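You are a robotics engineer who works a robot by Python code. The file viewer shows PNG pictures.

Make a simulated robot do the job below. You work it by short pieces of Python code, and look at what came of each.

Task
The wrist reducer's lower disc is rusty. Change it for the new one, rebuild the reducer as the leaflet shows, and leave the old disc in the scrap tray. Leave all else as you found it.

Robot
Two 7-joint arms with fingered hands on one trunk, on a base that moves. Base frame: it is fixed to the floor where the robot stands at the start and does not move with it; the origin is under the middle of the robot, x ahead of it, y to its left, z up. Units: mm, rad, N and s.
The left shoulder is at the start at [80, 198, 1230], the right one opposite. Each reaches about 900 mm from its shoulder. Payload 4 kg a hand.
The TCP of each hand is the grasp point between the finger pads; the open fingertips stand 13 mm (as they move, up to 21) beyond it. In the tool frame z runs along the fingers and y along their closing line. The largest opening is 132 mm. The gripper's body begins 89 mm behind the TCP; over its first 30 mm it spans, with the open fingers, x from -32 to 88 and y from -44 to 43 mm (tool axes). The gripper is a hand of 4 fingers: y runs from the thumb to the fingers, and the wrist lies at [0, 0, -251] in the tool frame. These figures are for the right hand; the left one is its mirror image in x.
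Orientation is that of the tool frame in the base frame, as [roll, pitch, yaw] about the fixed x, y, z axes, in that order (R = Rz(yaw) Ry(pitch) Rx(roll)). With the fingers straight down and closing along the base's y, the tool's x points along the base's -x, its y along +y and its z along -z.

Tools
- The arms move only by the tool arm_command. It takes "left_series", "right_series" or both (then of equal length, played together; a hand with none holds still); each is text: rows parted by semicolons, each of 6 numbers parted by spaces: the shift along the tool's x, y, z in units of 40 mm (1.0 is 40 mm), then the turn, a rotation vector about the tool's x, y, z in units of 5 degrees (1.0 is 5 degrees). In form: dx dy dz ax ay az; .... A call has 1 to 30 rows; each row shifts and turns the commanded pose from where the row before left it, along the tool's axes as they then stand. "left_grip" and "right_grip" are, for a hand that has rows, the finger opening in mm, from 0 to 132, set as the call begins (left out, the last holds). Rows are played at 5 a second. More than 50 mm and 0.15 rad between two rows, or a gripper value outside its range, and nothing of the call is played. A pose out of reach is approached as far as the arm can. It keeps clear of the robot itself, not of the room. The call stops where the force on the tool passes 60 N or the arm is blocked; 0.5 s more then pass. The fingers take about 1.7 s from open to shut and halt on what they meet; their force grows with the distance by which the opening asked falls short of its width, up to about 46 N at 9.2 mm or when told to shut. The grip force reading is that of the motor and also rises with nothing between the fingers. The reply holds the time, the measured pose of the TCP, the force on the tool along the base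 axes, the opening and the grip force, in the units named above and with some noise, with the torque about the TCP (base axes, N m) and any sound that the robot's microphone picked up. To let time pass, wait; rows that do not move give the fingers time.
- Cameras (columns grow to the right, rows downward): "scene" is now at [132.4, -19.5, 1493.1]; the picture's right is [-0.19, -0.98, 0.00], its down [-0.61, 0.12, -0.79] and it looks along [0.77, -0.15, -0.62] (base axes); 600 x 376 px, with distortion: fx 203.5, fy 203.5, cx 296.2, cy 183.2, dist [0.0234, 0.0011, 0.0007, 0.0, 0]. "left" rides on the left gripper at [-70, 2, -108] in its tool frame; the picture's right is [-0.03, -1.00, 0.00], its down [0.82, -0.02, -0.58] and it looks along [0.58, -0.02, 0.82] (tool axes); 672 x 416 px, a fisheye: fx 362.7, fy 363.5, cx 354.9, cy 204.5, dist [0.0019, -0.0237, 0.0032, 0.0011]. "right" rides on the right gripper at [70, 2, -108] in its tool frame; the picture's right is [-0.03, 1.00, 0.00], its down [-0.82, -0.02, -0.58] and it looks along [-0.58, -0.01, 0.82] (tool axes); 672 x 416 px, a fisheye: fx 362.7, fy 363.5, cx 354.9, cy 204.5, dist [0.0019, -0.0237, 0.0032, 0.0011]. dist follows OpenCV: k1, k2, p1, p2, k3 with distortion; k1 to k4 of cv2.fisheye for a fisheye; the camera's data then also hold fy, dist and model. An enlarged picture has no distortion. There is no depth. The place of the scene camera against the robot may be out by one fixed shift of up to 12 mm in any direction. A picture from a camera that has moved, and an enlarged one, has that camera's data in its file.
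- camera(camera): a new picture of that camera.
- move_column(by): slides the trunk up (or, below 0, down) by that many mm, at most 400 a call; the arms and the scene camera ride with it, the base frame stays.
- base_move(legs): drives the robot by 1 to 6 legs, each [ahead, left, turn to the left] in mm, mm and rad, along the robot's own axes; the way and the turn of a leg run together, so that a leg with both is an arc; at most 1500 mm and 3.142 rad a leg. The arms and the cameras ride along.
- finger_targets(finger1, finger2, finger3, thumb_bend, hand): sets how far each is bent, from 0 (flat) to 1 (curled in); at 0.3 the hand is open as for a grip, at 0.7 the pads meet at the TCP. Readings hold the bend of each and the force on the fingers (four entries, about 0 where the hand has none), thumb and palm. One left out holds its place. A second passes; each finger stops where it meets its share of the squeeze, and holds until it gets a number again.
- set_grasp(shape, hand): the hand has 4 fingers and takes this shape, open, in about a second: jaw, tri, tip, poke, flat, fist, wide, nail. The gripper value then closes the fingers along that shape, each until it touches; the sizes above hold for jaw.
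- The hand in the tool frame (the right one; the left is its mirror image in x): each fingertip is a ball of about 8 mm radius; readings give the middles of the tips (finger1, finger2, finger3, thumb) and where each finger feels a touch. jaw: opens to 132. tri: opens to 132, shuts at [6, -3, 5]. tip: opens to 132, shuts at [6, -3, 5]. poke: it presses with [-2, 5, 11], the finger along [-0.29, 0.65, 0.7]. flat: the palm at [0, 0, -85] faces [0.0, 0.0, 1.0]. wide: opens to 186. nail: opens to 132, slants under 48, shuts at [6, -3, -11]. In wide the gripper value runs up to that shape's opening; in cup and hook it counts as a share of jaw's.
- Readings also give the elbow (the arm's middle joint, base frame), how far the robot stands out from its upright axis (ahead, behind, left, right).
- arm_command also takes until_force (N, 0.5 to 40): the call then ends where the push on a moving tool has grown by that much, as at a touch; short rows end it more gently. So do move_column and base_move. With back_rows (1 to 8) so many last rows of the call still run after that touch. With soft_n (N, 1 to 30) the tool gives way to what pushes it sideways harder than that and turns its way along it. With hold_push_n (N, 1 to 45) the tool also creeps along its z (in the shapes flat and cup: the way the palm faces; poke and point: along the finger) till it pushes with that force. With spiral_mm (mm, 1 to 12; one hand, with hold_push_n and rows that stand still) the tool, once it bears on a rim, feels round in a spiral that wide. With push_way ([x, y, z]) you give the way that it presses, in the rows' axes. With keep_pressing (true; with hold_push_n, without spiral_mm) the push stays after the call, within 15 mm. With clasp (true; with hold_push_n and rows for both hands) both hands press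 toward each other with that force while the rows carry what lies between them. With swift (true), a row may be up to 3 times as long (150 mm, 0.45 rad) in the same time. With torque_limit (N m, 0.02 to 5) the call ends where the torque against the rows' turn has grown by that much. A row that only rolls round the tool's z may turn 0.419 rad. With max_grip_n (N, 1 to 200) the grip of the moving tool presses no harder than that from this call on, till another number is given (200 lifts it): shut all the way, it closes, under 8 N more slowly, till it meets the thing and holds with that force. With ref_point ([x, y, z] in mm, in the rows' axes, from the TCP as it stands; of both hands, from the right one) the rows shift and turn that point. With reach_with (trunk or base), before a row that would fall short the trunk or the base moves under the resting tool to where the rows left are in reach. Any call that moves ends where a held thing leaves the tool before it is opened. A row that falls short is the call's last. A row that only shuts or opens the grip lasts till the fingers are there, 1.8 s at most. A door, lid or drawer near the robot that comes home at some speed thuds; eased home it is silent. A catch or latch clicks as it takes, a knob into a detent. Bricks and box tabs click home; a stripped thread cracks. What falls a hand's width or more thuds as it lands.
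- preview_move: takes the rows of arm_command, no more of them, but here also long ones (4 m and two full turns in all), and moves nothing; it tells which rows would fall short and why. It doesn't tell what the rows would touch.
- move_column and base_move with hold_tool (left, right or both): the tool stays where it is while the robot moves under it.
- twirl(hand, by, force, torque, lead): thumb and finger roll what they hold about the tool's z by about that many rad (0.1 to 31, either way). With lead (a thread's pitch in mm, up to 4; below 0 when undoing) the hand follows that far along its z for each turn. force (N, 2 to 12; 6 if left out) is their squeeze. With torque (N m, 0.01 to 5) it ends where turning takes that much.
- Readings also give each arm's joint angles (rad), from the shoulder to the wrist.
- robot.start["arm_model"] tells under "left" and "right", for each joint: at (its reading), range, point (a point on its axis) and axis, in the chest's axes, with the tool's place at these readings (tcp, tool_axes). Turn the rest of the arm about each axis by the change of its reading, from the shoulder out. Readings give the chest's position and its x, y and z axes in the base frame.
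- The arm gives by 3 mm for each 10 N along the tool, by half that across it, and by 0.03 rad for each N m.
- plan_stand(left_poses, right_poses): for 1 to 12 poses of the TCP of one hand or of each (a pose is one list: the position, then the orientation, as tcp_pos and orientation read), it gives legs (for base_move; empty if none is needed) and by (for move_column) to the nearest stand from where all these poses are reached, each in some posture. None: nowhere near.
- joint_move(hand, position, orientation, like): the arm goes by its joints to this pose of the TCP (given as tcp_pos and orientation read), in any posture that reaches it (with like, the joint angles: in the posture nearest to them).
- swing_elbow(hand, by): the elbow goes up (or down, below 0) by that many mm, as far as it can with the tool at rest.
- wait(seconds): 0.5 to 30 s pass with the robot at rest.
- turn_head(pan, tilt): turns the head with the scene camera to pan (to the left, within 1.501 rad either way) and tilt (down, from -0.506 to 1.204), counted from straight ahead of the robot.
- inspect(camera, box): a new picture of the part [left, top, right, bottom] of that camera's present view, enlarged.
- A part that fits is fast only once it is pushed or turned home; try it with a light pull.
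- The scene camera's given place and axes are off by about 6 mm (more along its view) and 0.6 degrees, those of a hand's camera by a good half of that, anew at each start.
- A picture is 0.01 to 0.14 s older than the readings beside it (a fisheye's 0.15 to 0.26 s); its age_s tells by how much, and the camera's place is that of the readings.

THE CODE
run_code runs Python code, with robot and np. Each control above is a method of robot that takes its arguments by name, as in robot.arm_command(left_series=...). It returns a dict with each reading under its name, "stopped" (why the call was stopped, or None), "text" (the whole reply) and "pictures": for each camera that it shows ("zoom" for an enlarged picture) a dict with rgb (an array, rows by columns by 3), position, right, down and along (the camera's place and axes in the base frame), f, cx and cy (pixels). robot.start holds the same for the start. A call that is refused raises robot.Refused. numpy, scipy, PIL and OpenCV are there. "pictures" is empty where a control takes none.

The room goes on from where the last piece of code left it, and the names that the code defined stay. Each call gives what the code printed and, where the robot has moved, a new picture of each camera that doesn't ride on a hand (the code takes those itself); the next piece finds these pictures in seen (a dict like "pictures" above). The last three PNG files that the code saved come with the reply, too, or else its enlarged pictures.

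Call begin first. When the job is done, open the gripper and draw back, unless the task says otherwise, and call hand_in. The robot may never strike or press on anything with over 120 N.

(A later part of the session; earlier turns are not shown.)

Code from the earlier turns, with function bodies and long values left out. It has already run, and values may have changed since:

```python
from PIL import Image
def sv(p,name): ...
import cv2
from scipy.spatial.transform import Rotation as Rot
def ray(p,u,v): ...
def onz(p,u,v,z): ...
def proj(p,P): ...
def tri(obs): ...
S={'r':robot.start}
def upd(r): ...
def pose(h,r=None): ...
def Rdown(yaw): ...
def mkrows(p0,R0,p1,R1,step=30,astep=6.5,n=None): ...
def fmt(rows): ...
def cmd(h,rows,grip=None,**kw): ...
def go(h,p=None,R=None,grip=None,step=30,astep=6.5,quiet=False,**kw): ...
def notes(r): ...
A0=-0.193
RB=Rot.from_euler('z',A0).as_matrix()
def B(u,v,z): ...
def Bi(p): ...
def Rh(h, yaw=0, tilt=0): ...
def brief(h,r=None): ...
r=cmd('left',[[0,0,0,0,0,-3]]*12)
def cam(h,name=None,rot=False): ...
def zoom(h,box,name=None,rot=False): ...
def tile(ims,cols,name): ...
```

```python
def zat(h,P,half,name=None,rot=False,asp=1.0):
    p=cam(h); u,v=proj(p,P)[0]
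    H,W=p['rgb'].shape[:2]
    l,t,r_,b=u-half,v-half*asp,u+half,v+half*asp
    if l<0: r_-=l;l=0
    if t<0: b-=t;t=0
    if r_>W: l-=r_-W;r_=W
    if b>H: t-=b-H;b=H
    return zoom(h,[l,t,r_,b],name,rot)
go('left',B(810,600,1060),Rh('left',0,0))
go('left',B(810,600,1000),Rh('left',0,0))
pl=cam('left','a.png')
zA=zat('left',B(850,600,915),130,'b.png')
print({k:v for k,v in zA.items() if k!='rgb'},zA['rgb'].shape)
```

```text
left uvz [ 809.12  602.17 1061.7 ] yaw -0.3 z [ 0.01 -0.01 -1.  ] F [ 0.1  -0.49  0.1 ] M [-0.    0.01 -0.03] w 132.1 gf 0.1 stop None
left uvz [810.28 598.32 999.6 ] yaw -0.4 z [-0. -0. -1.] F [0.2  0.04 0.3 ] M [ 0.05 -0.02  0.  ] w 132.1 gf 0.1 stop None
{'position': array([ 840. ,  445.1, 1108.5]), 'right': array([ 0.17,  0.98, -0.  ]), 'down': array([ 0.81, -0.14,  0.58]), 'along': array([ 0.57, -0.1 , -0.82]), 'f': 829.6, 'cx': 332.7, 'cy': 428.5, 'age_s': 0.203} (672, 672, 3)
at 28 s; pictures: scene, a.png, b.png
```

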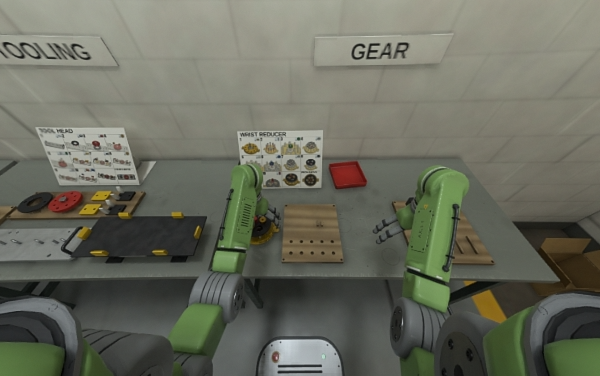

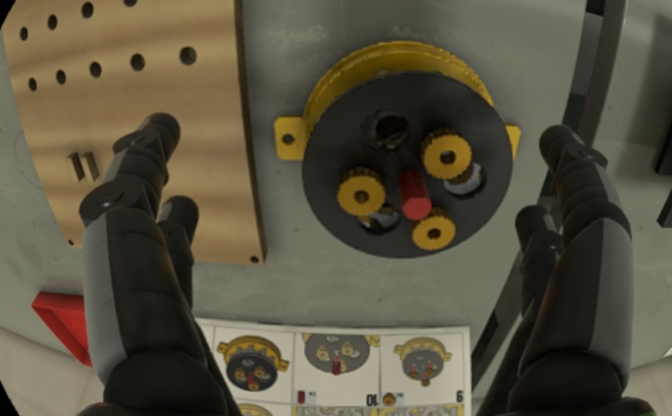

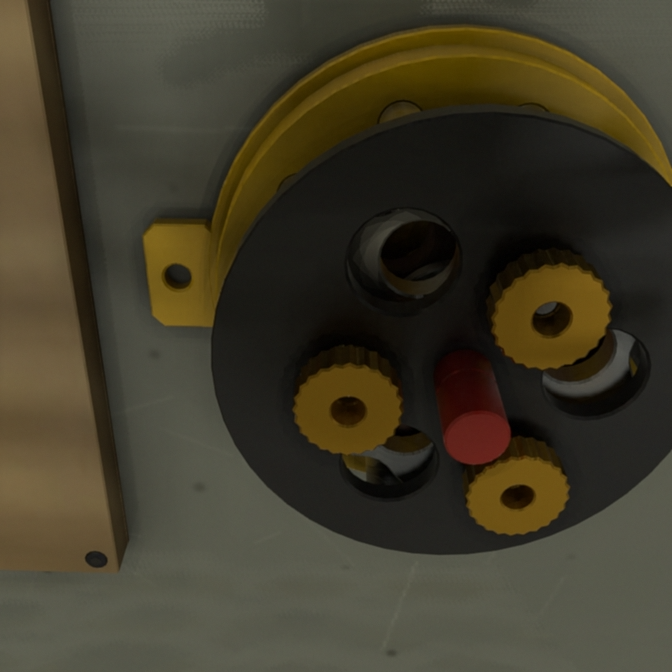

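```python
np.set_printoptions(precision=3,suppress=True,linewidth=170)
Ps=[];Cs=[]
for i in range(8):
    r=robot.camera(camera='left'); p=r['pictures']['left']
    print(r.get('left_tcp_pos'),r.get('left_orientation'),p['position'],np.array(p['along'])*1000,r.get('time'))
print(r.keys()); print(r['text'])
for i in range(6):
    r=robot.wait(seconds=0.5); print(r['left_tcp_pos'],r['left_orientation'],r['left_joint angles'],r['chest position'],r['robot x, y, heading'])
```

```text
None None [ 840.   445.1 1108.5] [ 567.1 -102.3 -817.3] None
None None [ 840.   445.1 1108.5] [ 567.1 -102.3 -817.3] None
None None [ 840.   445.1 1108.5] [ 567.1 -102.3 -817.3] None
None None [ 840.   445.1 1108.5] [ 567.1 -102.3 -817.3] None
None None [ 840.   445.1 1108.5] [ 567.1 -102.3 -817.3] None
None None [ 840.   445.1 1108.5] [ 567.1 -102.3 -817.3] None
None None [ 840.   445.1 1108.5] [ 567.1 -102.3 -817.3] None
None None [ 840.   445.1 1108.5] [ 567.1 -102.3 -817.3] None
dict_keys(['stopped', 'text', 'taken', 'pictures'])
taken
[910.4, 432.0, 999.1] [3.139, 0.0, -0.199] [-0.103, -0.035, 0.892, 1.068, 2.169, 2.489, 0.691] [370.3, 383.3, 1429.5] [369.0, 381.3, -0.191]
[910.2, 432.0, 999.2] [3.139, 0.0, -0.2] [-0.103, -0.035, 0.892, 1.068, 2.169, 2.489, 0.691] [370.1, 383.4, 1429.5] [369.0, 381.3, -0.191]
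[910.2, 432.0, 999.3] [3.139, 0.0, -0.2] [-0.103, -0.035, 0.892, 1.068, 2.169, 2.489, 0.691] [370.1, 383.4, 1429.5] [369.0, 381.3, -0.191]
[910.3, 432.0, 999.3] [3.139, 0.0, -0.2] [-0.103, -0.035, 0.892, 1.068, 2.169, 2.489, 0.691] [370.1, 383.4, 1429.5] [369.0, 381.3, -0.191]
[910.3, 432.0, 999.3] [3.139, 0.0, -0.2] [-0.103, -0.035, 0.892, 1.068, 2.169, 2.489, 0.691] [370.1, 383.4, 1429.5] [369.0, 381.3, -0.191]
[910.2, 432.0, 999.3] [3.139, 0.0, -0.2] [-0.103, -0.035, 0.892, 1.068, 2.169, 2.489, 0.691] [370.1, 383.4, 1429.5] [369.0, 381.3, -0.191]
at 31 s; pictures: scene
```

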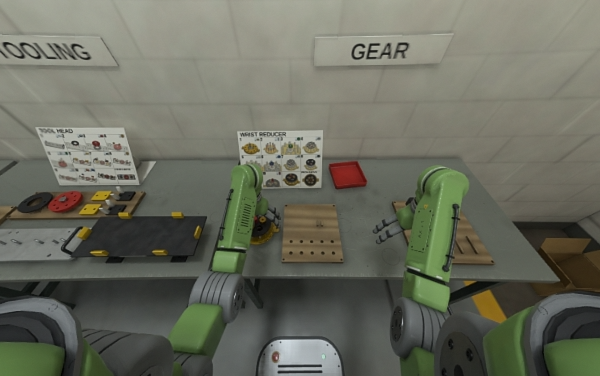

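```python
def settle(h='left',t=0.5):
    return upd(robot.wait(seconds=t))
def aim(h,T,yaw,tilt,dist):
    R=Rh(h,yaw,tilt); sx=-1 if h=='left' else 1
    c=np.array([70*sx,2,-108.]); a=np.array([-0.577*sx,-0.015,0.817])
    return np.array(T)-R@(c+a*dist),R
CAL=[]
T=B(760,368,876)
go('left',B(760,500,1020),quiet=True)
for yaw,tilt,dist in [(0,0,250),(-45,0,260),(-90,0,280),(-135,0,280),(-90,-20,280),(-30,-25,260),(0,15,290),(45,0,260),(90,0,280),(60,-20,280)]:
    p,R=aim('left',T,yaw,tilt,dist)
    print(yaw,tilt,Bi(p))
    r=go('left',p,R); settle()
    CAL.append((cam('left'),pose('left')))
tile([c[0]['rgb'] for c in CAL],3,'a.png')
```

```text
0 0 [685.75 366.25 972.25]
left uvz [685.672 366.825 972.6  ] yaw 0.2 z [-0.001  0.002 -1.   ] F [-0.629 -0.429 -0.1  ] M [-0.004  0.02  -0.01 ] w 132.1 gf 0.1 stop None
-45 0 [702.074 423.239 980.42 ]
left uvz [699.54  420.991 980.7  ] yaw -44.5 z [-0. -0. -1.] F [ 0.215 -0.06  -0.9  ] M [0.   0.   0.02] w 132.1 gf 0.1 stop None
-90 0 [757.8  459.56 996.76]
left uvz [758.976 459.404 996.9  ] yaw -90.3 z [-0.003 -0.003 -1.   ] F [-0.39   0.433  0.2  ] M [ 0.041  0.049 -0.03 ] w 132.1 gf 0.1 stop None
-135 0 [823.187 434.298 996.76 ]
left uvz [824.033 433.603 995.2  ] yaw -135.3 z [-0.002 -0.001 -1.   ] F [0.474 0.704 0.   ] M [ 0.004 -0.02  -0.01 ] w 132.1 gf 0.1 stop None
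-90 -20 [ 757.8    412.736 1020.793]
left uvz [ 757.398  412.735 1020.7  ] yaw -90.1 z [ 0.     0.341 -0.94 ] F [0.079 0.117 0.1  ] M [ 0.006 -0.029  0.01 ] w 132.1 gf 0.0 stop None
-30 -25 [ 734.461  380.551 1004.455]
left uvz [ 736.142  382.293 1004.6  ] yaw -29.6 z [-0.368  0.215 -0.905] F [-0.215  0.06   0.9  ] M [-0.014  0.018  0.   ] w 132.1 gf 0.1 stop None
0 15 [632.617 365.65  975.346]
left uvz [632.131 366.551 972.7  ] yaw 0.1 z [ 0.258 -0.007 -0.966] F [-0.488  0.414  0.   ] M [-0.022  0.006 -0.01 ] w 132.1 gf 0.0 stop None
45 0 [704.761 310.074 980.42 ]
left uvz [704.086 308.576 976.8  ] yaw 44.9 z [ 0.002  0.005 -1.   ] F [ 0.194 -0.472 -0.4  ] M [-0.002  0.01  -0.01 ] w 132.1 gf 0.1 stop None
90 0 [762.2  276.44 996.76]
left uvz [760.649 277.752 996.1  ] yaw 90.2 z [-0.008  0.004 -1.   ] F [ 0.943  0.388 -0.5  ] M [-0.037 -0.017  0.01 ] w 132.1 gf 0.0 stop None
60 -20 [ 739.537  328.158 1020.793]
left uvz [ 740.269  326.244 1020.   ] yaw 59.9 z [-0.164 -0.3   -0.94 ] F [-0.06  -0.215  0.1  ] M [0.016 0.023 0.01 ] w 132.1 gf 0.0 stop None
at 58 s; pictures: scene
```

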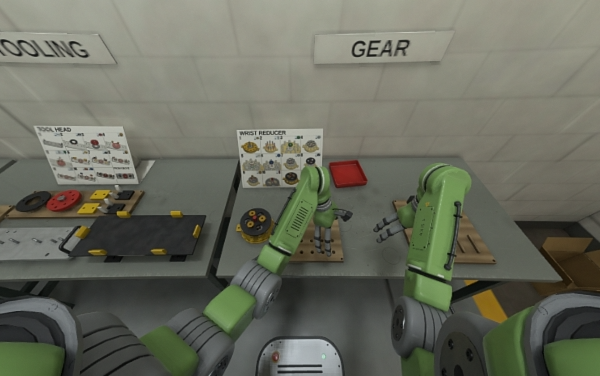

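View /workdir/runs/start0/a.png

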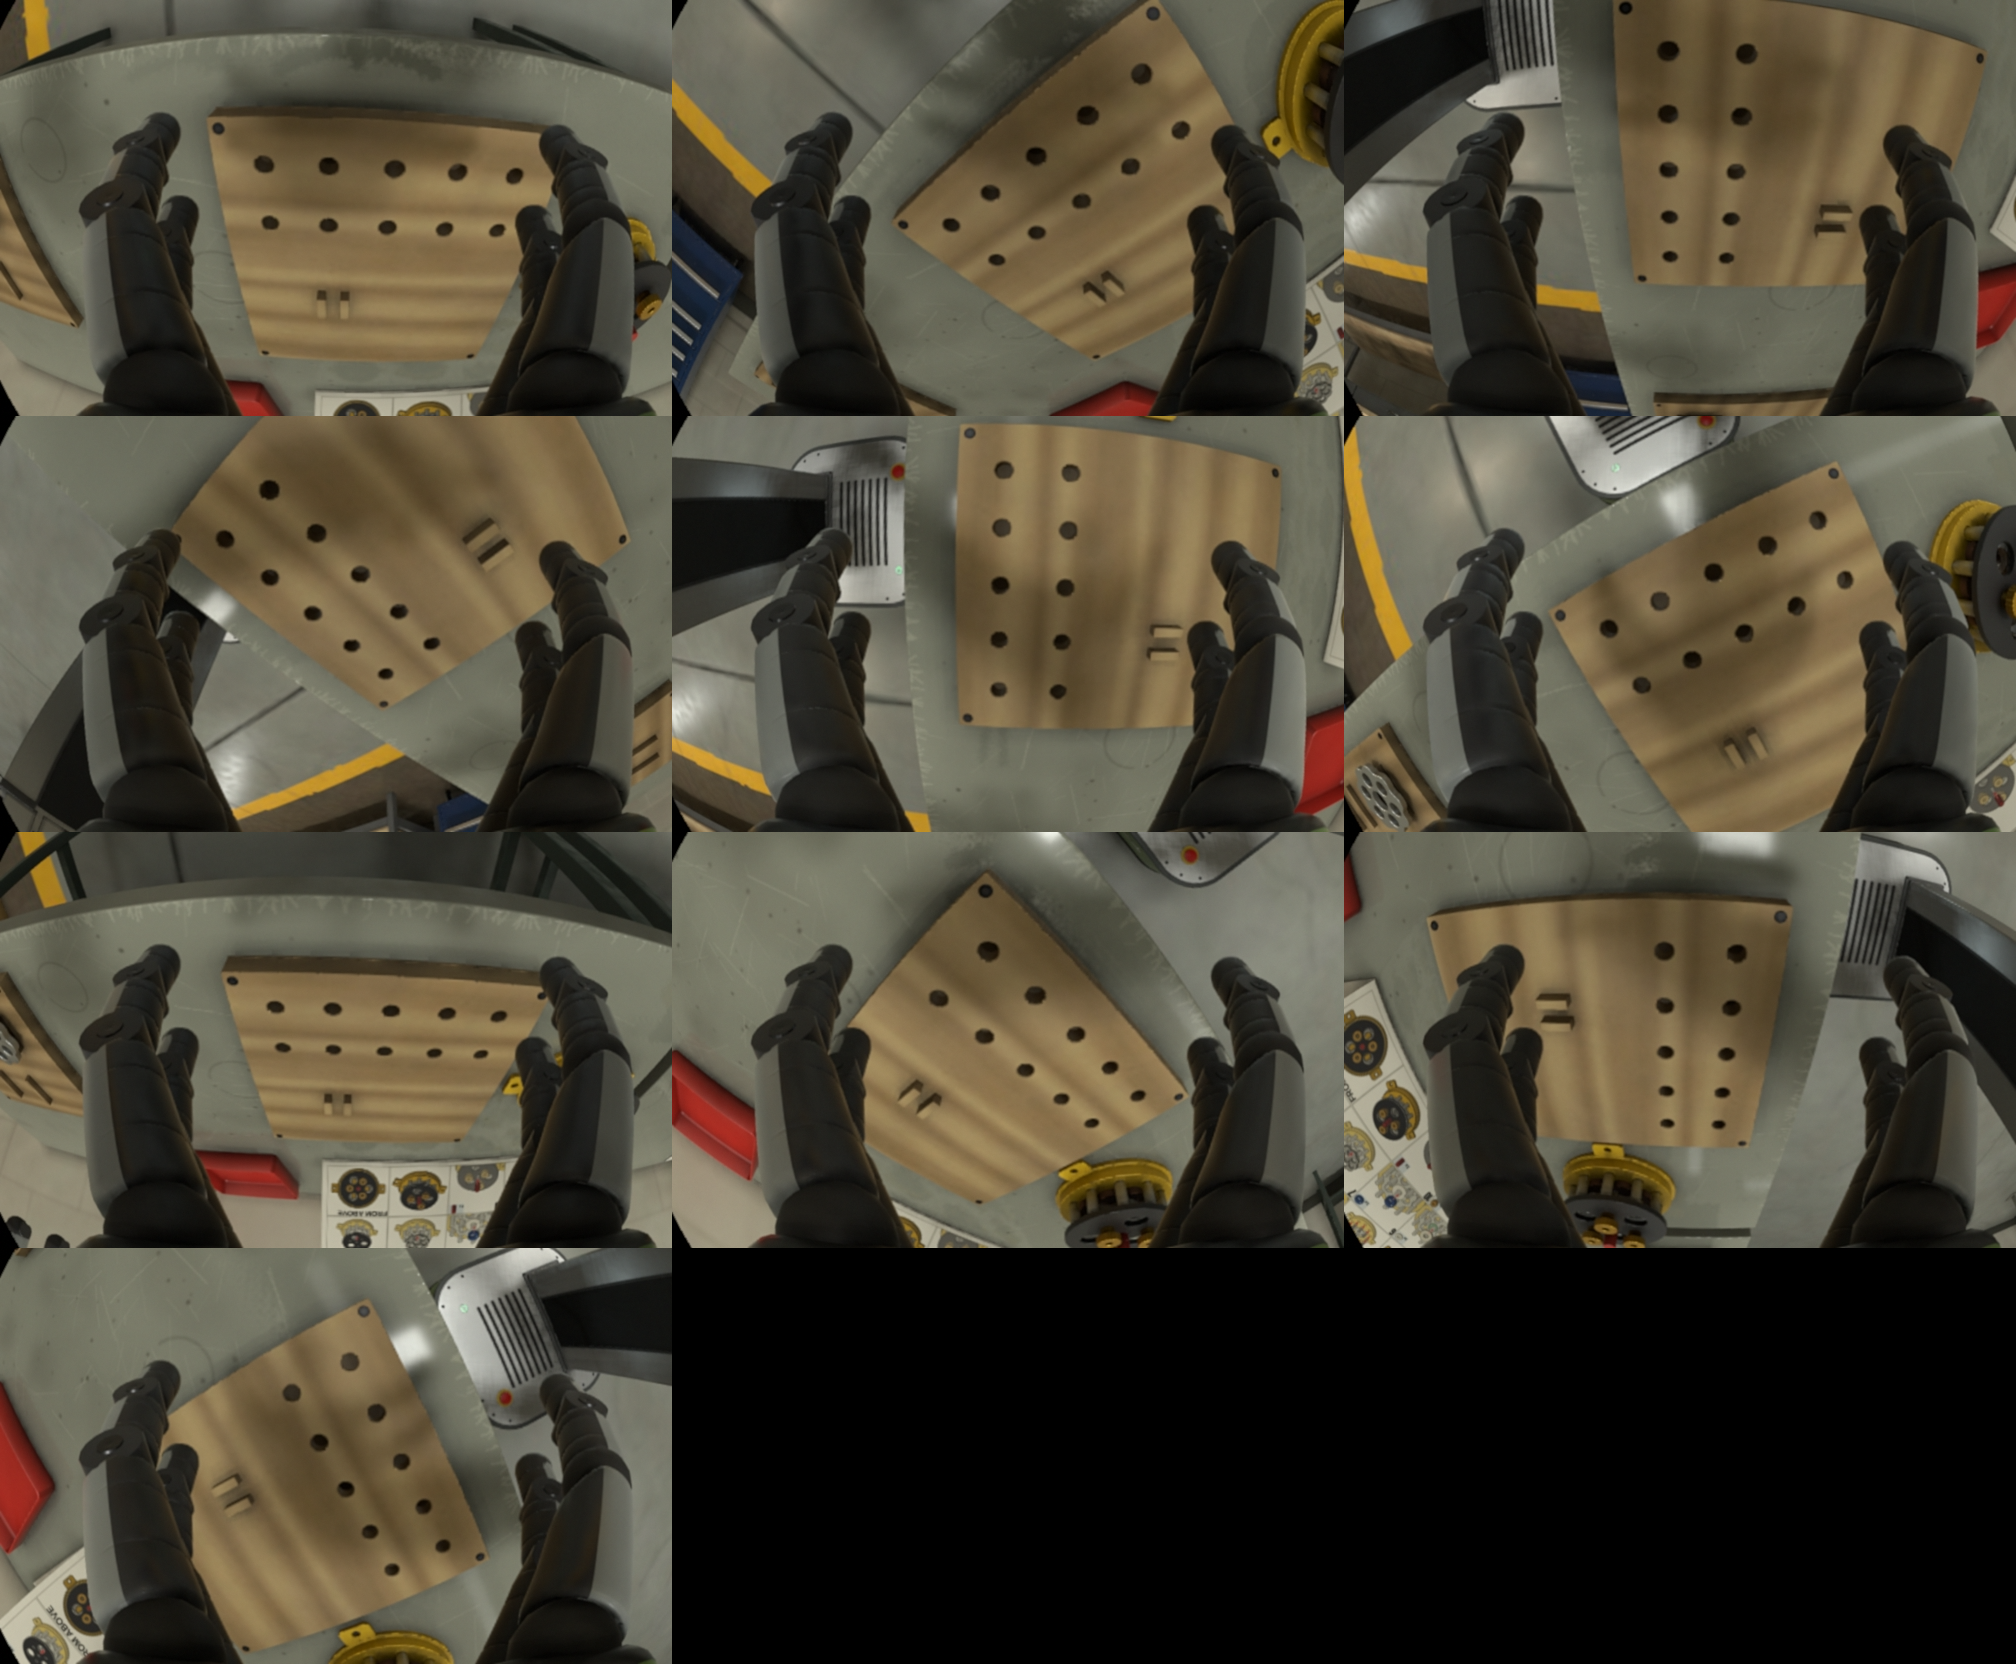

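```python
from scipy.optimize import least_squares
from scipy import ndimage as ndi
p0=CAL[0][0]
uv0=[(263,164),(329,166),(394,168),(457,172),(514,176),(270,223),(328,225),(388,227),(444,229),(497,230)]
H0=np.array([onz(p0,u,v,876) for u,v in uv0]); print(np.array([Bi(h) for h in H0]))
def blob(img,u,v,rad=17):
    g=img[...,0].astype(float)
    for it in range(2):
        u0,v0=int(round(u)),int(round(v))
        w=g[max(v0-rad,0):v0+rad+1,max(u0-rad,0):u0+rad+1]
        if w.shape!=(2*rad+1,2*rad+1): return None
        bg=np.percentile(w,70); m=w<bg*0.68
        lab,n=ndi.label(m)
        if n==0: return None
        best=None
        for k in range(1,n+1):
            ys,xs=np.nonzero(lab==k)
            if len(ys)<25: continue
            d=np.hypot(ys.mean()-rad,xs.mean()-rad)
            if best is None or d<best[0]: best=(d,xs,ys)
        if best is None: return None
        _,xs,ys=best; u,v=u0-rad+xs.mean(),v0-rad+ys.mean()
    if xs.min()==0 or ys.min()==0 or xs.max()==2*rad or ys.max()==2*rad: return None
    return u,v
OBS=[]
for i,(p,ps) in enumerate(CAL):
    for j,uv in enumerate(proj(p,H0)):
        b=blob(p['rgb'],*uv)
        if b: OBS.append((i,j,*b))
print(len(OBS))
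def corr(p,x):
    q=dict(p); C=np.stack([p['right'],p['down'],p['along']],1)
    q['position']=np.array(p['position'])+C@x[:3]
    C2=C@Rot.from_rotvec(x[3:6]/1000).as_matrix()
    q['right'],q['down'],q['along']=C2.T
    return q
def res(x):
    Hs=x[6:36].reshape(10,3); out=[]
    pr=[proj(corr(c[0],x),Hs) for c in CAL]
    for i,j,u,v in OBS: out+=list(pr[i][j]-[u,v])
    return np.array(out)
x0=np.r_[np.zeros(6),H0.ravel()]
s=least_squares(res,x0,loss='soft_l1'); e=res(s.x).reshape(-1,2)
print(s.x[:6],np.sqrt((e**2).mean())); HO=s.x[6:].reshape(10,3); print(np.array([Bi(h) for h in HO]))
for i in range(len(CAL)):
    k=[n for n,o in enumerate(OBS) if o[0]==i]; print(i,e[k].mean(0),e[k].std(0))
for p,(tp,tR) in CAL: print(tR.T@(p['position']-tp), tR.T@p['along'])
```

```text
[[730.119 308.296 876.   ]
 [730.863 352.217 876.   ]
 [730.997 394.653 876.   ]
 [732.12  437.806 876.   ]
 [732.983 481.157 876.   ]
 [779.481 307.983 876.   ]
 [779.711 350.983 876.   ]
 [780.239 394.74  876.   ]
 [781.216 437.178 876.   ]
 [781.659 480.792 876.   ]]
100
[ -4.317  -2.659 -10.354  -9.769   8.372 -16.39 ] 0.6087483456210362
[[734.328 300.92  867.412]
 [734.062 347.474 867.388]
 [733.685 394.019 867.488]
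 [733.433 440.653 867.502]
 [733.111 487.01  867.888]
 [787.345 301.15  867.772]
 [787.127 347.683 867.674]
 [786.875 394.254 867.599]
 [786.65  440.9   867.75 ]
 [786.24  487.336 868.115]]
0 [-0.363 -0.498] [0.136 0.152]
1 [-0.51   0.017] [0.173 0.125]
2 [1.509 0.149] [0.402 0.29 ]
3 [ 0.066 -0.005] [0.524 0.173]
4 [-0.016 -0.794] [0.154 0.213]
5 [-0.797  0.185] [0.201 0.202]
6 [-0.185  0.219] [0.243 0.322]
7 [1.201 0.061] [0.2   0.264]
8 [-0.244  0.038] [0.251 0.143]
9 [0.146 0.548] [0.181 0.284]
[ -70.097    1.438 -108.229] [ 0.577 -0.015  0.816]
[ -70.109    1.358 -107.099] [ 0.578 -0.015  0.816]
[ -70.247    2.404 -108.207] [ 0.577 -0.014  0.817]
[ -69.317    2.732 -108.149] [ 0.577 -0.012  0.816]
[ -70.073    2.563 -109.355] [ 0.576 -0.015  0.817]
[ -71.196    0.873 -107.586] [ 0.578 -0.014  0.816]
[ -72.936    2.213 -108.276] [ 0.577 -0.014  0.816]
[ -70.659    1.377 -108.257] [ 0.577 -0.016  0.817]
[ -69.735    1.089 -108.658] [ 0.577 -0.016  0.817]
[ -69.999    0.924 -109.793] [ 0.578 -0.013  0.816]
at 58 s; pictures: none, as the robot has not moved
```

```python
T=B(760,394,870)
for yaw,tilt,dist,off in [(45,0,200,(0,0)),(0,0,190,(0,0)),(0,0,200,(0,60)),(0,0,200,(50,-60)),(0,-20,170,(0,0)),(0,0,380,(30,0)),(0,0,350,(90,70)),(-45,0,370,(0,-60)),(-90,0,370,(0,0)),(-90,0,210,(0,0)),(-90,0,230,(40,-40)),(-45,-20,200,(0,0))]:
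    p,R=aim('left',T+B(off[0],off[1],0),yaw,tilt,dist)
    print(yaw,tilt,Bi(p))
    assert p[2]>920
    r=go('left',p,R,quiet=True); settle()
    CAL.append((cam('left'),pose('left')))
    if r['stopped']: brief('left',r); break
OBS=[]
for i,(p,ps) in enumerate(CAL):
    for j,uv in enumerate(proj(corr(p,s.x),HO)):
        if not(190<uv[0]<515): continue
        b=blob(p['rgb'],*uv,rad=20)
        if b and np.hypot(b[0]-uv[0],b[1]-uv[1])<12: OBS.append((i,j,*b))
print(len(OBS))
def rep(s,e):
    print(s.x[:6],np.sqrt((e**2).mean())); print(np.array([Bi(h) for h in s.x[6:36].reshape(10,3)]))
    for i in range(len(CAL)):
        k=[n for n,o in enumerate(OBS) if o[0]==i]; print(i,len(k),e[k].mean(0),e[k].std(0))
s1=least_squares(res,s.x,loss='soft_l1'); e=res(s1.x).reshape(-1,2); rep(s1,e)
Cn=np.mean([tR.T@np.stack([p['right'],p['down'],p['along']],1) for p,(tp,tR) in CAL],0); Cn=Rot.from_matrix(Cn).as_matrix()
cn=np.mean([tR.T@(p['position']-tp) for p,(tp,tR) in CAL],0); print(Cn,cn)
def fromtcp(p,ps):
    q=dict(p); tp,tR=ps; q['position']=tp+tR@cn; q['right'],q['down'],q['along']=(tR@Cn).T; return q
def res2(x):
    Hs=x[6:36].reshape(10,3); out=[]
    pr=[proj(corr(fromtcp(*c),x),Hs) for c in CAL]
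    for i,j,u,v in OBS: out+=list(pr[i][j]-[u,v])
    return np.array(out)
s2=least_squares(res2,s.x,loss='soft_l1'); e=res2(s2.x).reshape(-1,2); rep(s2,e)
```

```text
45 0 [728.604 361.19  925.4  ]
0 0 [720.37 393.15 917.23]
Traceback (most recent call last):
  File "code16", line 6, in <module>
    assert p[2]>920
           ^^^^^^^^
AssertionError
at 59 s; pictures: scene
```

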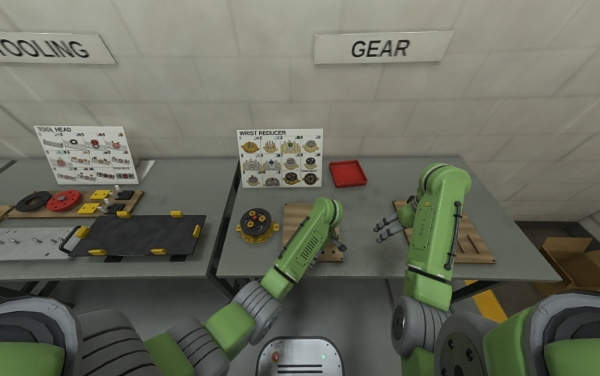

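```python
for yaw,tilt,dist,off in [(0,0,200,(0,0)),(0,0,205,(0,50)),(0,0,210,(40,-60)),(0,-20,195,(0,0)),(0,0,380,(30,0)),(0,0,350,(90,70)),(-45,0,370,(0,-60)),(-90,0,370,(0,0)),(-90,0,210,(0,0)),(-90,0,230,(40,-40)),(-45,-20,200,(0,0))]:
    p,R=aim('left',T+B(off[0],off[1],0),yaw,tilt,dist)
    print(yaw,tilt,Bi(p))
    p[2]=max(p[2],925)
    r=go('left',p,R,quiet=True); settle()
    CAL.append((cam('left'),pose('left')))
    if r['stopped']: brief('left',r); break
OBS=[]
for i,(p,ps) in enumerate(CAL):
    for j,uv in enumerate(proj(corr(p,s.x),HO)):
        if not(190<uv[0]<515): continue
        b=blob(p['rgb'],*uv,rad=20)
        if b and np.hypot(b[0]-uv[0],b[1]-uv[1])<12: OBS.append((i,j,*b))
print(len(OBS))
def rep(s,e):
    print(s.x[:6],np.sqrt((e**2).mean())); print(np.array([Bi(h) for h in s.x[6:36].reshape(10,3)]))
    for i in range(len(CAL)):
        k=[n for n,o in enumerate(OBS) if o[0]==i]; print(i,len(k),e[k].mean(0),e[k].std(0))
s1=least_squares(res,s.x,loss='soft_l1'); e=res(s1.x).reshape(-1,2); rep(s1,e)
Cn=np.mean([tR.T@np.stack([p['right'],p['down'],p['along']],1) for p,(tp,tR) in CAL],0); Cn=Rot.from_matrix(Cn).as_matrix()
cn=np.mean([tR.T@(p['position']-tp) for p,(tp,tR) in CAL],0); print(Cn,cn)
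def fromtcp(p,ps):
    q=dict(p); tp,tR=ps; q['position']=tp+tR@cn; q['right'],q['down'],q['along']=(tR@Cn).T; return q
def res2(x):
    Hs=x[6:36].reshape(10,3); out=[]
    pr=[proj(corr(fromtcp(*c),x),Hs) for c in CAL]
    for i,j,u,v in OBS: out+=list(pr[i][j]-[u,v])
    return np.array(out)
s2=least_squares(res2,s.x,loss='soft_l1'); e=res2(s2.x).reshape(-1,2); rep(s2,e)
```

```text
0 0 [714.6 393.  925.4]
0 0 [711.715 442.925 929.485]
0 0 [748.83 332.85 933.57]
0 -20 [737.6   393.075 932.761]
0 0 [ 640.74  390.3  1072.46]
0 0 [ 718.05  460.75 1047.95]
-45 0 [ 656.027  432.953 1064.29 ]
-90 0 [ 756.45  537.49 1064.29]
-90 0 [758.85 445.17 933.57]
-90 0 [798.55 416.71 949.91]
-45 -20 [742.524 410.061 937.587]
208
[-1.695 -0.847  3.358 -4.388 -0.497 -5.115] 0.7338032154603349
[[734.743 304.453 868.149]
 [735.062 348.605 868.179]
 [735.368 392.858 868.204]
 [735.781 437.278 868.371]
 [736.082 481.447 868.687]
 [785.153 303.929 868.319]
 [785.548 348.2   868.228]
 [785.909 392.419 868.215]
 [786.266 436.792 868.499]
 [786.46  481.007 868.832]]
0 10 [-0.775 -0.761] [0.442 0.136]
1 10 [-0.618 -0.166] [0.28  0.298]
2 10 [1.593 0.3  ] [0.356 0.256]
3 10 [0.359 0.05 ] [0.445 0.172]
4 10 [ 0.247 -0.718] [0.182 0.186]
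5 10 [-0.985  0.024] [0.169 0.138]
6 10 [-0.338  0.402] [0.146 0.228]
7 10 [1.007 0.032] [0.159 0.198]
8 10 [-0.411 -0.096] [0.264 0.231]
9 10 [0.339 0.371] [0.156 0.228]
10 10 [ 0.154 -0.439] [0.144 0.136]
11 9 [-0.021  0.114] [0.149 0.14 ]
12 7 [ 1.79  -0.943] [0.195 0.246]
13 6 [1.162 1.155] [0.132 0.25 ]
14 10 [0.062 0.857] [0.319 0.294]
15 10 [-0.141  0.688] [0.284 0.291]
16 8 [-1.087  1.209] [0.354 0.198]
17 10 [ 0.294 -0.456] [0.205 0.194]
18 10 [ 0.377 -0.511] [0.083 0.133]
19 10 [0.133 0.81 ] [0.258 0.275]
20 8 [-0.853 -0.912] [0.272 0.152]
21 10 [-1.274 -0.36 ] [0.268 0.182]
[[-0.026  0.816  0.578]
 [-1.    -0.021 -0.015]
 [ 0.    -0.578  0.816]] [ -70.625    1.791 -108.76 ]
[-2.587  0.995  3.886  1.114  2.533 -4.801] 1.0167729293926693
[[735.702 304.376 868.35 ]
 [735.969 348.322 868.342]
 [736.233 392.438 868.336]
 [736.537 436.718 868.302]
 [736.845 481.089 868.275]
 [785.977 303.873 868.302]
 [786.333 347.943 868.372]
 [786.663 392.025 868.19 ]
 [787.035 436.286 868.22 ]
 [787.41  480.62  868.283]]
0 10 [-0.848 -0.394] [0.162 0.201]
1 10 [ 0.447 -0.005] [0.27  0.186]
2 10 [ 1.542 -0.148] [0.225 0.206]
3 10 [-0.584  0.023] [0.184 0.242]
4 10 [ 0.268 -0.496] [0.136 0.232]
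5 10 [ 0.067 -0.591] [0.433 0.277]
6 10 [-1.324 -2.151] [0.174 0.161]
7 10 [ 1.239 -0.715] [0.202 0.195]
8 10 [-0.133 -0.223] [0.162 0.201]
9 10 [-0.225  1.496] [0.078 0.17 ]
10 10 [-0.63   2.811] [0.087 0.215]
11 9 [ 0.717 -0.891] [0.264 0.315]
12 7 [1.854 1.018] [0.122 0.201]
13 6 [ 0.186 -0.454] [0.111 0.358]
14 10 [-1.202 -0.852] [0.236 0.187]
15 10 [0.114 1.59 ] [0.309 0.207]
16 8 [ 0.663 -0.487] [0.277 0.192]
17 10 [ 0.332 -0.204] [0.149 0.239]
18 10 [-0.575  0.776] [0.071 0.317]
19 10 [0.156 2.366] [0.144 0.35 ]
20 8 [ 0.199 -0.154] [0.157 0.191]
21 10 [-0.763  0.559] [0.254 0.232]
at 82 s; pictures: scene
```

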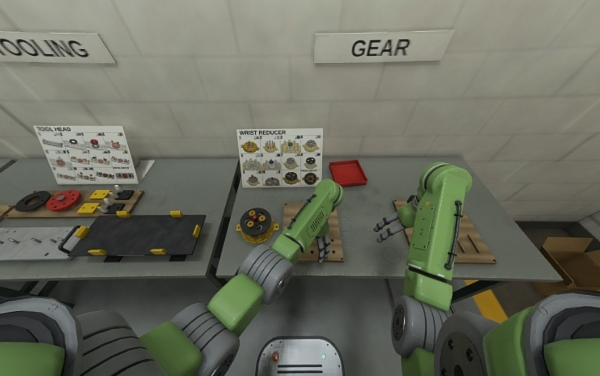

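```python
XC={'left':s1.x[:6].copy(),'right':np.zeros(6)}
def cam(h,name=None,rot=False):
    p=robot.camera(camera=h)['pictures'][h]
    if h in XC: p=corr(p,XC[h])
    if name: Image.fromarray(p['rgb']).save(name)
    return p
def zoom(h,box,name=None,rot=False):
    p=robot.inspect(camera=h,box=[int(round(b)) for b in box])['pictures']['zoom']
    if h in XC: p=corr(p,XC[h])
    if name: Image.fromarray(p['rgb']).save(name)
    return p
go('left',B(760,480,1010),Rh('left',0,0),quiet=True)
C0=B(845,630,915)
V=[]
for yaw,tilt,dist in [(70,0,240),(0,0,240),(-70,0,240),(0,-33,240)]:
    p,R=aim('left',C0,yaw,tilt,dist); print(Bi(p)); 
    go('left',p,R); settle()
    V.append(zat('left',C0,135))
tile([v['rgb'] for v in V],2,'a.png')
```

```text
[ 823.082  565.103 1003.08 ]
left uvz [ 824.525  563.51  1003.9  ] yaw 70.1 z [-0.002  0.001 -1.   ] F [ 0.745 -0.16  -0.2  ] M [0.018 0.014 0.   ] w 132.1 gf 0.0 stop None
[ 776.52  628.4  1003.08]
left uvz [ 776.336  629.696 1002.4  ] yaw -0.3 z [ 0.005 -0.005 -1.   ] F [ 0.529 -0.1   -1.   ] M [ 0.02   0.004 -0.06 ] w 132.1 gf 0.0 stop None
[ 820.075  693.803 1003.08 ]
left uvz [ 820.493  694.672 1003.8  ] yaw -70.2 z [-0.004  0.003 -1.   ] F [-0.51   0.002  0.3  ] M [-0.022 -0.045 -0.01 ] w 132.1 gf 0.1 stop None
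[ 835.54   628.4   1026.167]
left uvz [ 836.947  627.684 1024.6  ] yaw 0.2 z [-0.546  0.001 -0.838] F [-0.493 -0.606  0.5  ] M [ 0.028  0.016 -0.01 ] w 132.1 gf 0.0 stop None
at 98 s; pictures: scene, a.png
```

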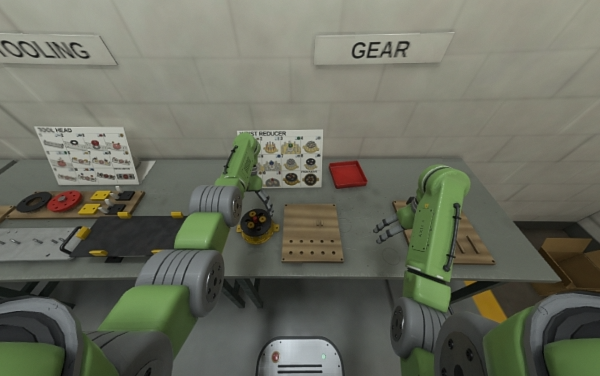

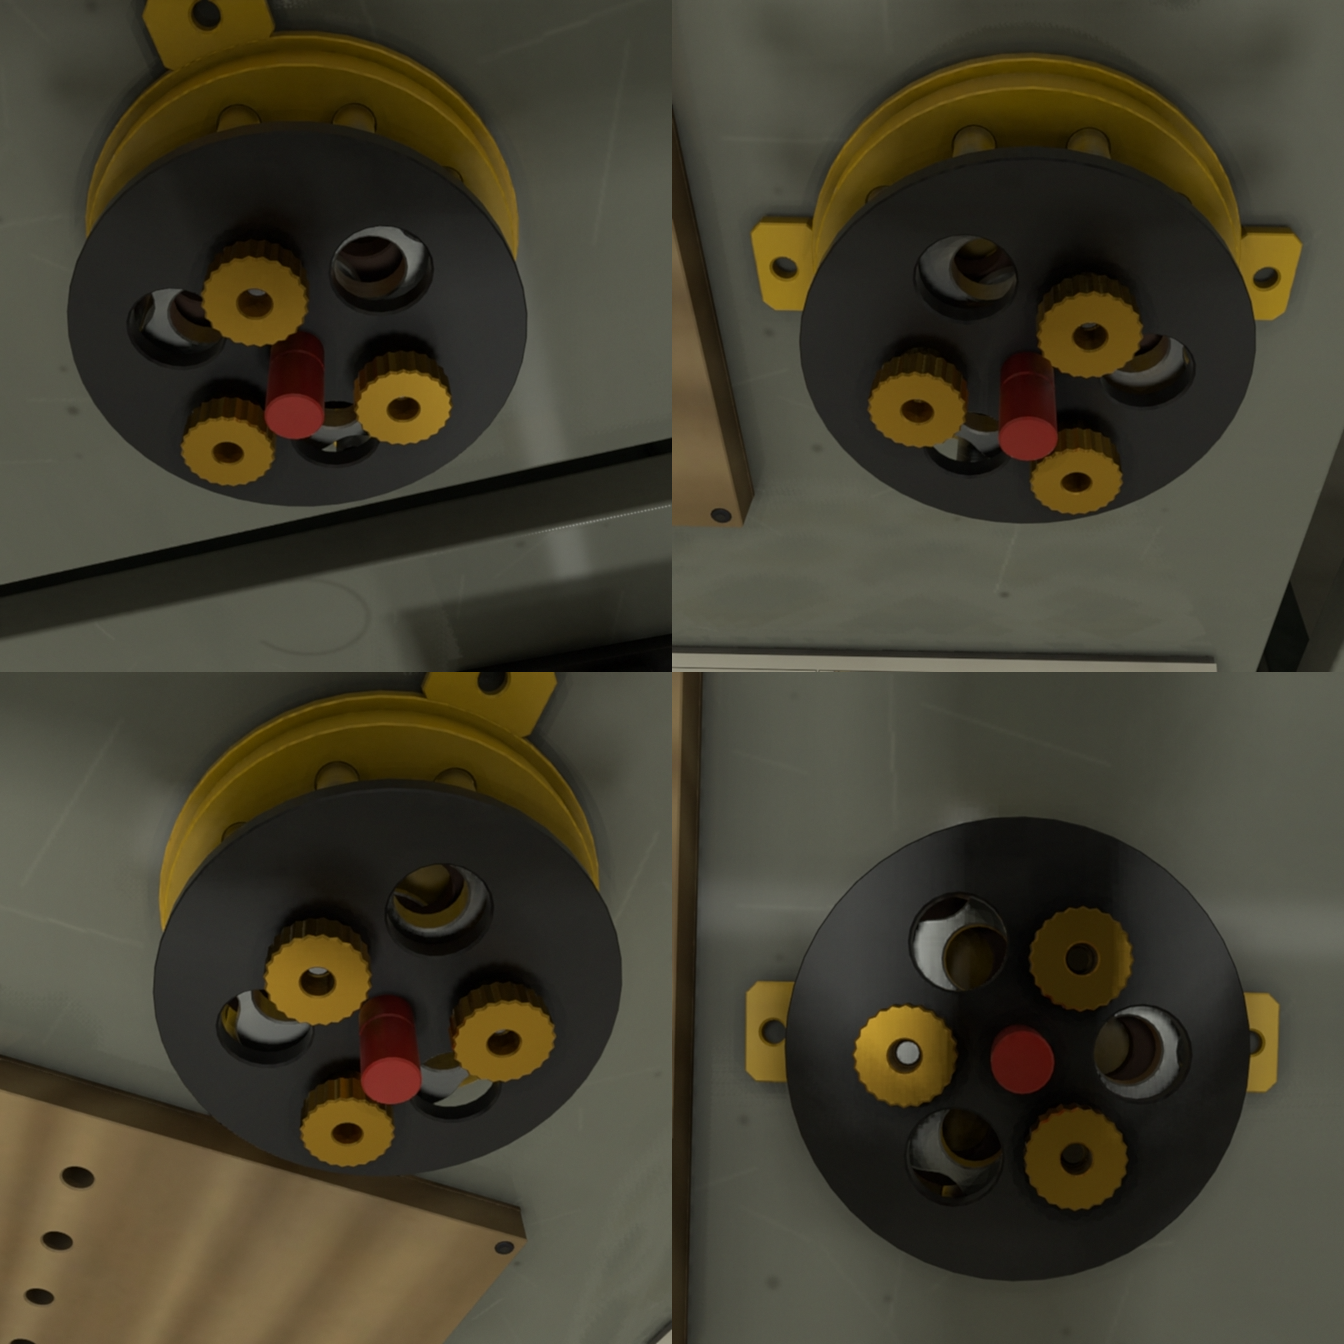

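```python
F=dict(nA=[(0,255,301),(1,245,408),(2,347,461),(3,233,382)],nB=[(0,403,408),(1,418,336),(2,317,309),(3,409,286)],nC=[(0,227,452),(1,404,482),(2,503,370),(3,404,486)],
 knob=[(0,294,415),(1,356,437),(2,390,408),(3,350,388)],tabR=[(0,206,13),(1,113,266),(3,102,358)],tabL=[(1,595,277),(2,492,9)],
 hA=[(0,381,267),(1,293,276),(2,263,352),(3,286,269)])
G={}
for k,o in F.items():
    X,e=tri([(V[i],u,v) for i,u,v in o]); G[k]=X; print(k,Bi(X),e)
def circ(c,r,n=90,a0=0,a1=360):
    a=np.radians(np.linspace(a0,a1,n,endpoint=False))+A0
    return np.array(c)+r*np.stack([np.cos(a),np.sin(a),0*a],1)
def edges(p,P,Pn,w=6,sm=1.2,sign=0):
    # P model points, Pn the same points shifted outward; returns found pixel, normal, strength
    if '_g' not in p: p['_g']=ndi.gaussian_filter(np.sqrt(p['rgb'].astype(float))*16,(sm,sm,0))
    g=p['_g']; uv=proj(p,P); t=np.gradient(uv,axis=0); n=np.stack([t[:,1],-t[:,0]],1); n/=np.linalg.norm(n,axis=1)[:,None]+1e-9
    n*=np.sign(((proj(p,Pn)-uv)*n).sum(1))[:,None]
    ss=np.arange(-w,w+.01,0.25); xy=uv[:,None]+ss[None,:,None]*n[:,None]
    pr=np.stack([ndi.map_coordinates(g[...,c],[xy[...,1],xy[...,0]],order=1,mode='nearest') for c in range(3)],-1)
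    d=np.gradient(pr,axis=1)*4
    m=np.linalg.norm(d,axis=2) if sign==0 else sign*d.sum(2)/1.73
    k=m.argmax(1); st=m[np.arange(len(k)),k]
    H,W=g.shape[:2]
    ok=(k>0)&(k<len(ss)-1)&(uv[:,0]>3)&(uv[:,0]<W-3)&(uv[:,1]>3)&(uv[:,1]<H-3)
    return uv+ss[k][:,None]*n,n,st*ok
def fitcirc(views,c,r,fixz=False,fixr=False,ws=(10,5,3),thr=2.0,a0=0,a1=360,sign=0,pr=True):
    x=np.r_[c,r].astype(float); free=[0,1]+([] if fixz else [2])+([] if fixr else [3])
    for w in ws:
        E=[edges(p,circ(x[:3],x[3],120,a0,a1),circ(x[:3],x[3]+.5,120,a0,a1),w,sign=sign) for p in views]
        def f(y):
            z=x.copy(); z[free]=y; P=circ(z[:3],z[3],120,a0,a1)
            return np.concatenate([(((proj(p,P)-q)*n).sum(1))[st>thr] for p,(q,n,st) in zip(views,E)])
        s=least_squares(f,x[free],loss='cauchy',f_scale=max(1,w/4)); x[free]=s.x
    e=f(s.x)
    if pr: print('circle',Bi(x[:3]).round(2),'r %.2f'%x[3],'n',len(e),'med %.2f'%np.median(abs(e)))
    return x[:3],x[3]
def over(p,curves,name=None,col=(0,255,0)):
    im=np.ascontiguousarray(p['rgb']).copy()
    for P in curves:
        for u,v in proj(p,P):
            if abs(u)<5000 and abs(v)<5000: cv2.circle(im,(int(round(u*8)),int(round(v*8))),5,col,-1,cv2.LINE_AA,3)
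    if name: Image.fromarray(im).save(name)
    return im
CV=[]
c,r=fitcirc(V,G['knob'],7.5); CV.append(circ(c,r,30)); G['knob']=c
for k in ['nA','nB','nC']:
    c,r=fitcirc(V,G[k],4.2,ws=(5,3)); CV.append(circ(c,r,20)); G[k]=c
    c,r=fitcirc(V,G[k],13.5,ws=(6,4)); CV.append(circ(c,r,30))
c,r=fitcirc(V,np.r_[G['knob'][:2],G['hA'][2]],66,ws=(20,10,5,3)); CV.append(circ(c,r,90)); G['cover']=c
c,r=fitcirc(V,G['hA'],14,ws=(6,3)); CV.append(circ(c,r,30))
tile([over(v,CV) for v in V],2,'a.png')
```

```text
nA [858.015 602.707 932.862] [1.53, 1.67, 1.99, 0.86]
nB [830.92  649.266 933.379] [1.31, 1.82, 1.49, 0.87]
nC [884.722 649.593 933.527] [1.38, 1.76, 1.37, 0.97]
knob [857.694 633.844 943.717] [1.38, 1.83, 1.51, 1.0]
tabR [858.033 547.709 854.991] [1.21, 1.88, 0.71]
tabL [856.609 720.3   861.3  ] [1.58, 1.58]
hA [826.476 615.433 911.701] [1.32, 1.71, 1.18, 0.75]
circle [857.4  633.4  942.82] r 8.11 n 312 med 0.35
circle [857.89 601.99 932.69] r 4.36 n 306 med 0.83
circle [857.8  602.5  931.43] r 13.65 n 343 med 0.78
circle [830.39 648.75 932.59] r 4.26 n 346 med 0.54
circle [830.4  648.63 932.53] r 13.70 n 347 med 0.81
circle [884.29 649.15 932.3 ] r 4.33 n 347 med 0.41
circle [884.41 649.09 932.27] r 13.74 n 347 med 0.76
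circle [857.44 633.58 911.7 ] r 68.37 n 320 med 0.49
circle [826.53 615.48 912.06] r 13.52 n 306 med 0.94
at 98 s; pictures: a.png
```

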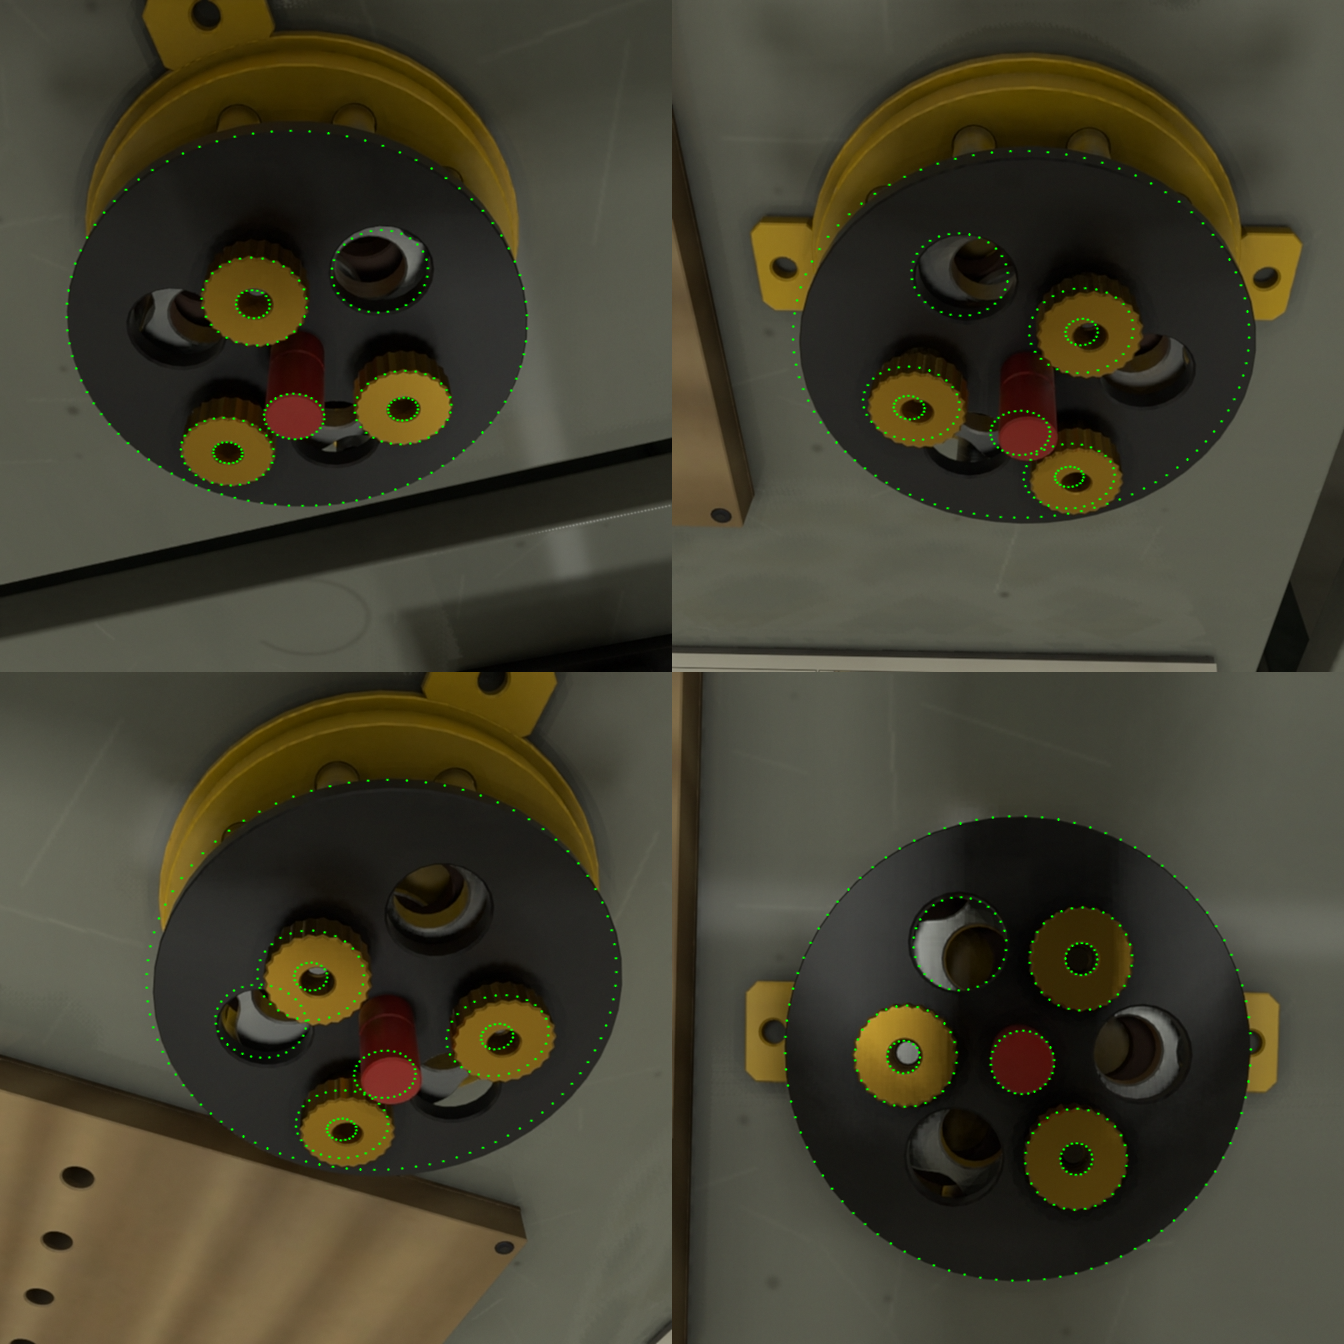

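```python
go('left',B(780,600,1010),Rh('left',0,0))
def still(h,n=1,grip=None,**kw): return cmd(h,[[0]*6]*n,grip,**kw)
ims=[]
for sh in ['tip','nail','tri']:
    r=upd(robot.set_grasp(shape=sh,hand='left')); print(sh,r['left_width'],r['left_fingertips'])
    for w in [100,70,45,30,16,0]:
        r=still('left',1,w); r=settle(); print(w,r['left_width'],r['left_fingertips'],r['left_bend'])
        if w in(100,30,0): ims.append(cam('left')['rgb'])
tile(ims,3,'a.png')
```

```text
left uvz [ 776.739  601.041 1009.3  ] yaw -0.1 z [-0.001 -0.005 -1.   ] F [ 0.294  0.058 -0.8  ] M [-0.035 -0.027  0.01 ] w 132.1 gf 0.1 stop None
tip 132.1 [[-17.4, 73.7, 5.3], [18.4, 73.8, 4.7], [17.6, -74.6, 5.2], [-18.3, -74.0, 4.8]]
100 98.1 [[-17.4, 58.4, 5.1], [18.4, 58.1, 5.3], [18.2, -58.1, 4.0], [-18.1, -57.1, 5.1]] [0.4, 0.4, 0.4, 0.41]
70 69.7 [[-18.2, 42.9, 5.8], [18.3, 42.8, 4.7], [18.0, -43.1, 5.3], [-17.8, -43.5, 5.2]] [0.49, 0.49, 0.49, 0.49]
45 44.0 [[-17.1, 30.3, 5.6], [18.0, 30.9, 5.4], [18.3, -30.8, 3.7], [-18.6, -30.9, 4.8]] [0.57, 0.57, 0.57, 0.56]
30 30.9 [[-18.3, 23.1, 5.0], [17.8, 23.6, 5.5], [18.4, -23.1, 5.0], [-17.4, -22.7, 5.2]] [0.61, 0.61, 0.61, 0.6]
16 15.5 [[-17.6, 16.6, 4.7], [17.6, 15.6, 5.3], [18.2, -14.5, 5.1], [-18.0, -15.9, 5.5]] [0.65, 0.66, 0.66, 0.65]
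0 0.0 [[-18.3, 5.2, 4.1], [17.8, 3.7, 4.2], [17.7, -4.0, 3.6], [-17.9, -2.8, 2.6]] [0.71, 0.72, 0.72, 0.73]
nail 126.6 [[-18.1, 69.6, 6.5], [17.7, 68.9, 5.9], [17.5, -68.7, 7.6], [-18.3, -69.7, 7.4]]
100 97.2 [[-17.2, 58.0, 4.5], [17.9, 56.5, 4.4], [18.2, -57.0, 5.4], [-17.5, -58.4, 5.0]] [0.4, 0.4, 0.4, 0.41]
70 70.2 [[-17.9, 42.4, 3.8], [17.5, 43.1, 4.5], [18.4, -42.8, 3.8], [-18.1, -42.4, 4.1]] [0.49, 0.49, 0.49, 0.47]
45 47.0 [[-18.0, 30.5, -10.7], [18.3, 30.0, -10.5], [18.1, -30.7, -11.2], [-17.8, -31.0, -10.2]] [0.6, 0.6, 0.6, 0.43]
30 29.2 [[-17.7, 22.4, -10.7], [18.3, 22.7, -10.9], [18.2, -22.3, -10.5], [-17.8, -22.5, -10.5]] [0.66, 0.66, 0.66, 0.51]
16 15.6 [[-18.2, 16.3, -11.3], [17.5, 16.1, -11.1], [18.6, -15.8, -10.6], [-18.1, -16.2, -11.2]] [0.71, 0.71, 0.71, 0.55]
0 0.0 [[-18.4, 5.0, -11.6], [18.7, 4.9, -12.3], [18.6, -5.0, -11.7], [-18.3, -3.5, -12.4]] [0.77, 0.76, 0.76, 0.87]
tri 124.0 [[-17.8, 69.2, 6.7], [17.7, 69.6, 7.0], [18.2, -69.1, 7.4], [-18.3, -66.9, 7.4]]
100 98.0 [[-17.5, 58.3, 6.4], [18.3, 56.8, 4.9], [17.7, -56.2, 4.6], [-18.5, -57.8, 4.9]] [0.4, 0.4, 0.4, 0.41]
70 69.6 [[-17.9, 43.1, 5.8], [17.7, 42.9, 5.4], [17.6, -42.6, 5.7], [-17.7, -42.2, 4.7]] [0.49, 0.49, 0.49, 0.49]
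45 44.6 [[-17.8, 30.6, 4.7], [17.2, 30.2, 4.5], [17.6, -30.3, 4.9], [-18.3, -29.6, 5.8]] [0.57, 0.56, 0.57, 0.57]
30 30.2 [[-17.2, 22.6, 5.3], [18.5, 23.2, 4.1], [17.6, -22.4, 4.2], [-17.5, -23.8, 4.6]] [0.61, 0.61, 0.61, 0.61]
16 15.3 [[-18.4, 16.4, 5.0], [18.0, 16.2, 5.0], [17.9, -16.4, 4.2], [-17.9, -15.9, 5.2]] [0.65, 0.65, 0.65, 0.65]
0 0.1 [[-17.9, 6.2, 4.3], [18.7, 4.7, 3.3], [17.9, -3.6, 4.2], [-18.5, -2.1, 3.7]] [0.71, 0.72, 0.72, 0.73]
at 135 s; pictures: scene
```

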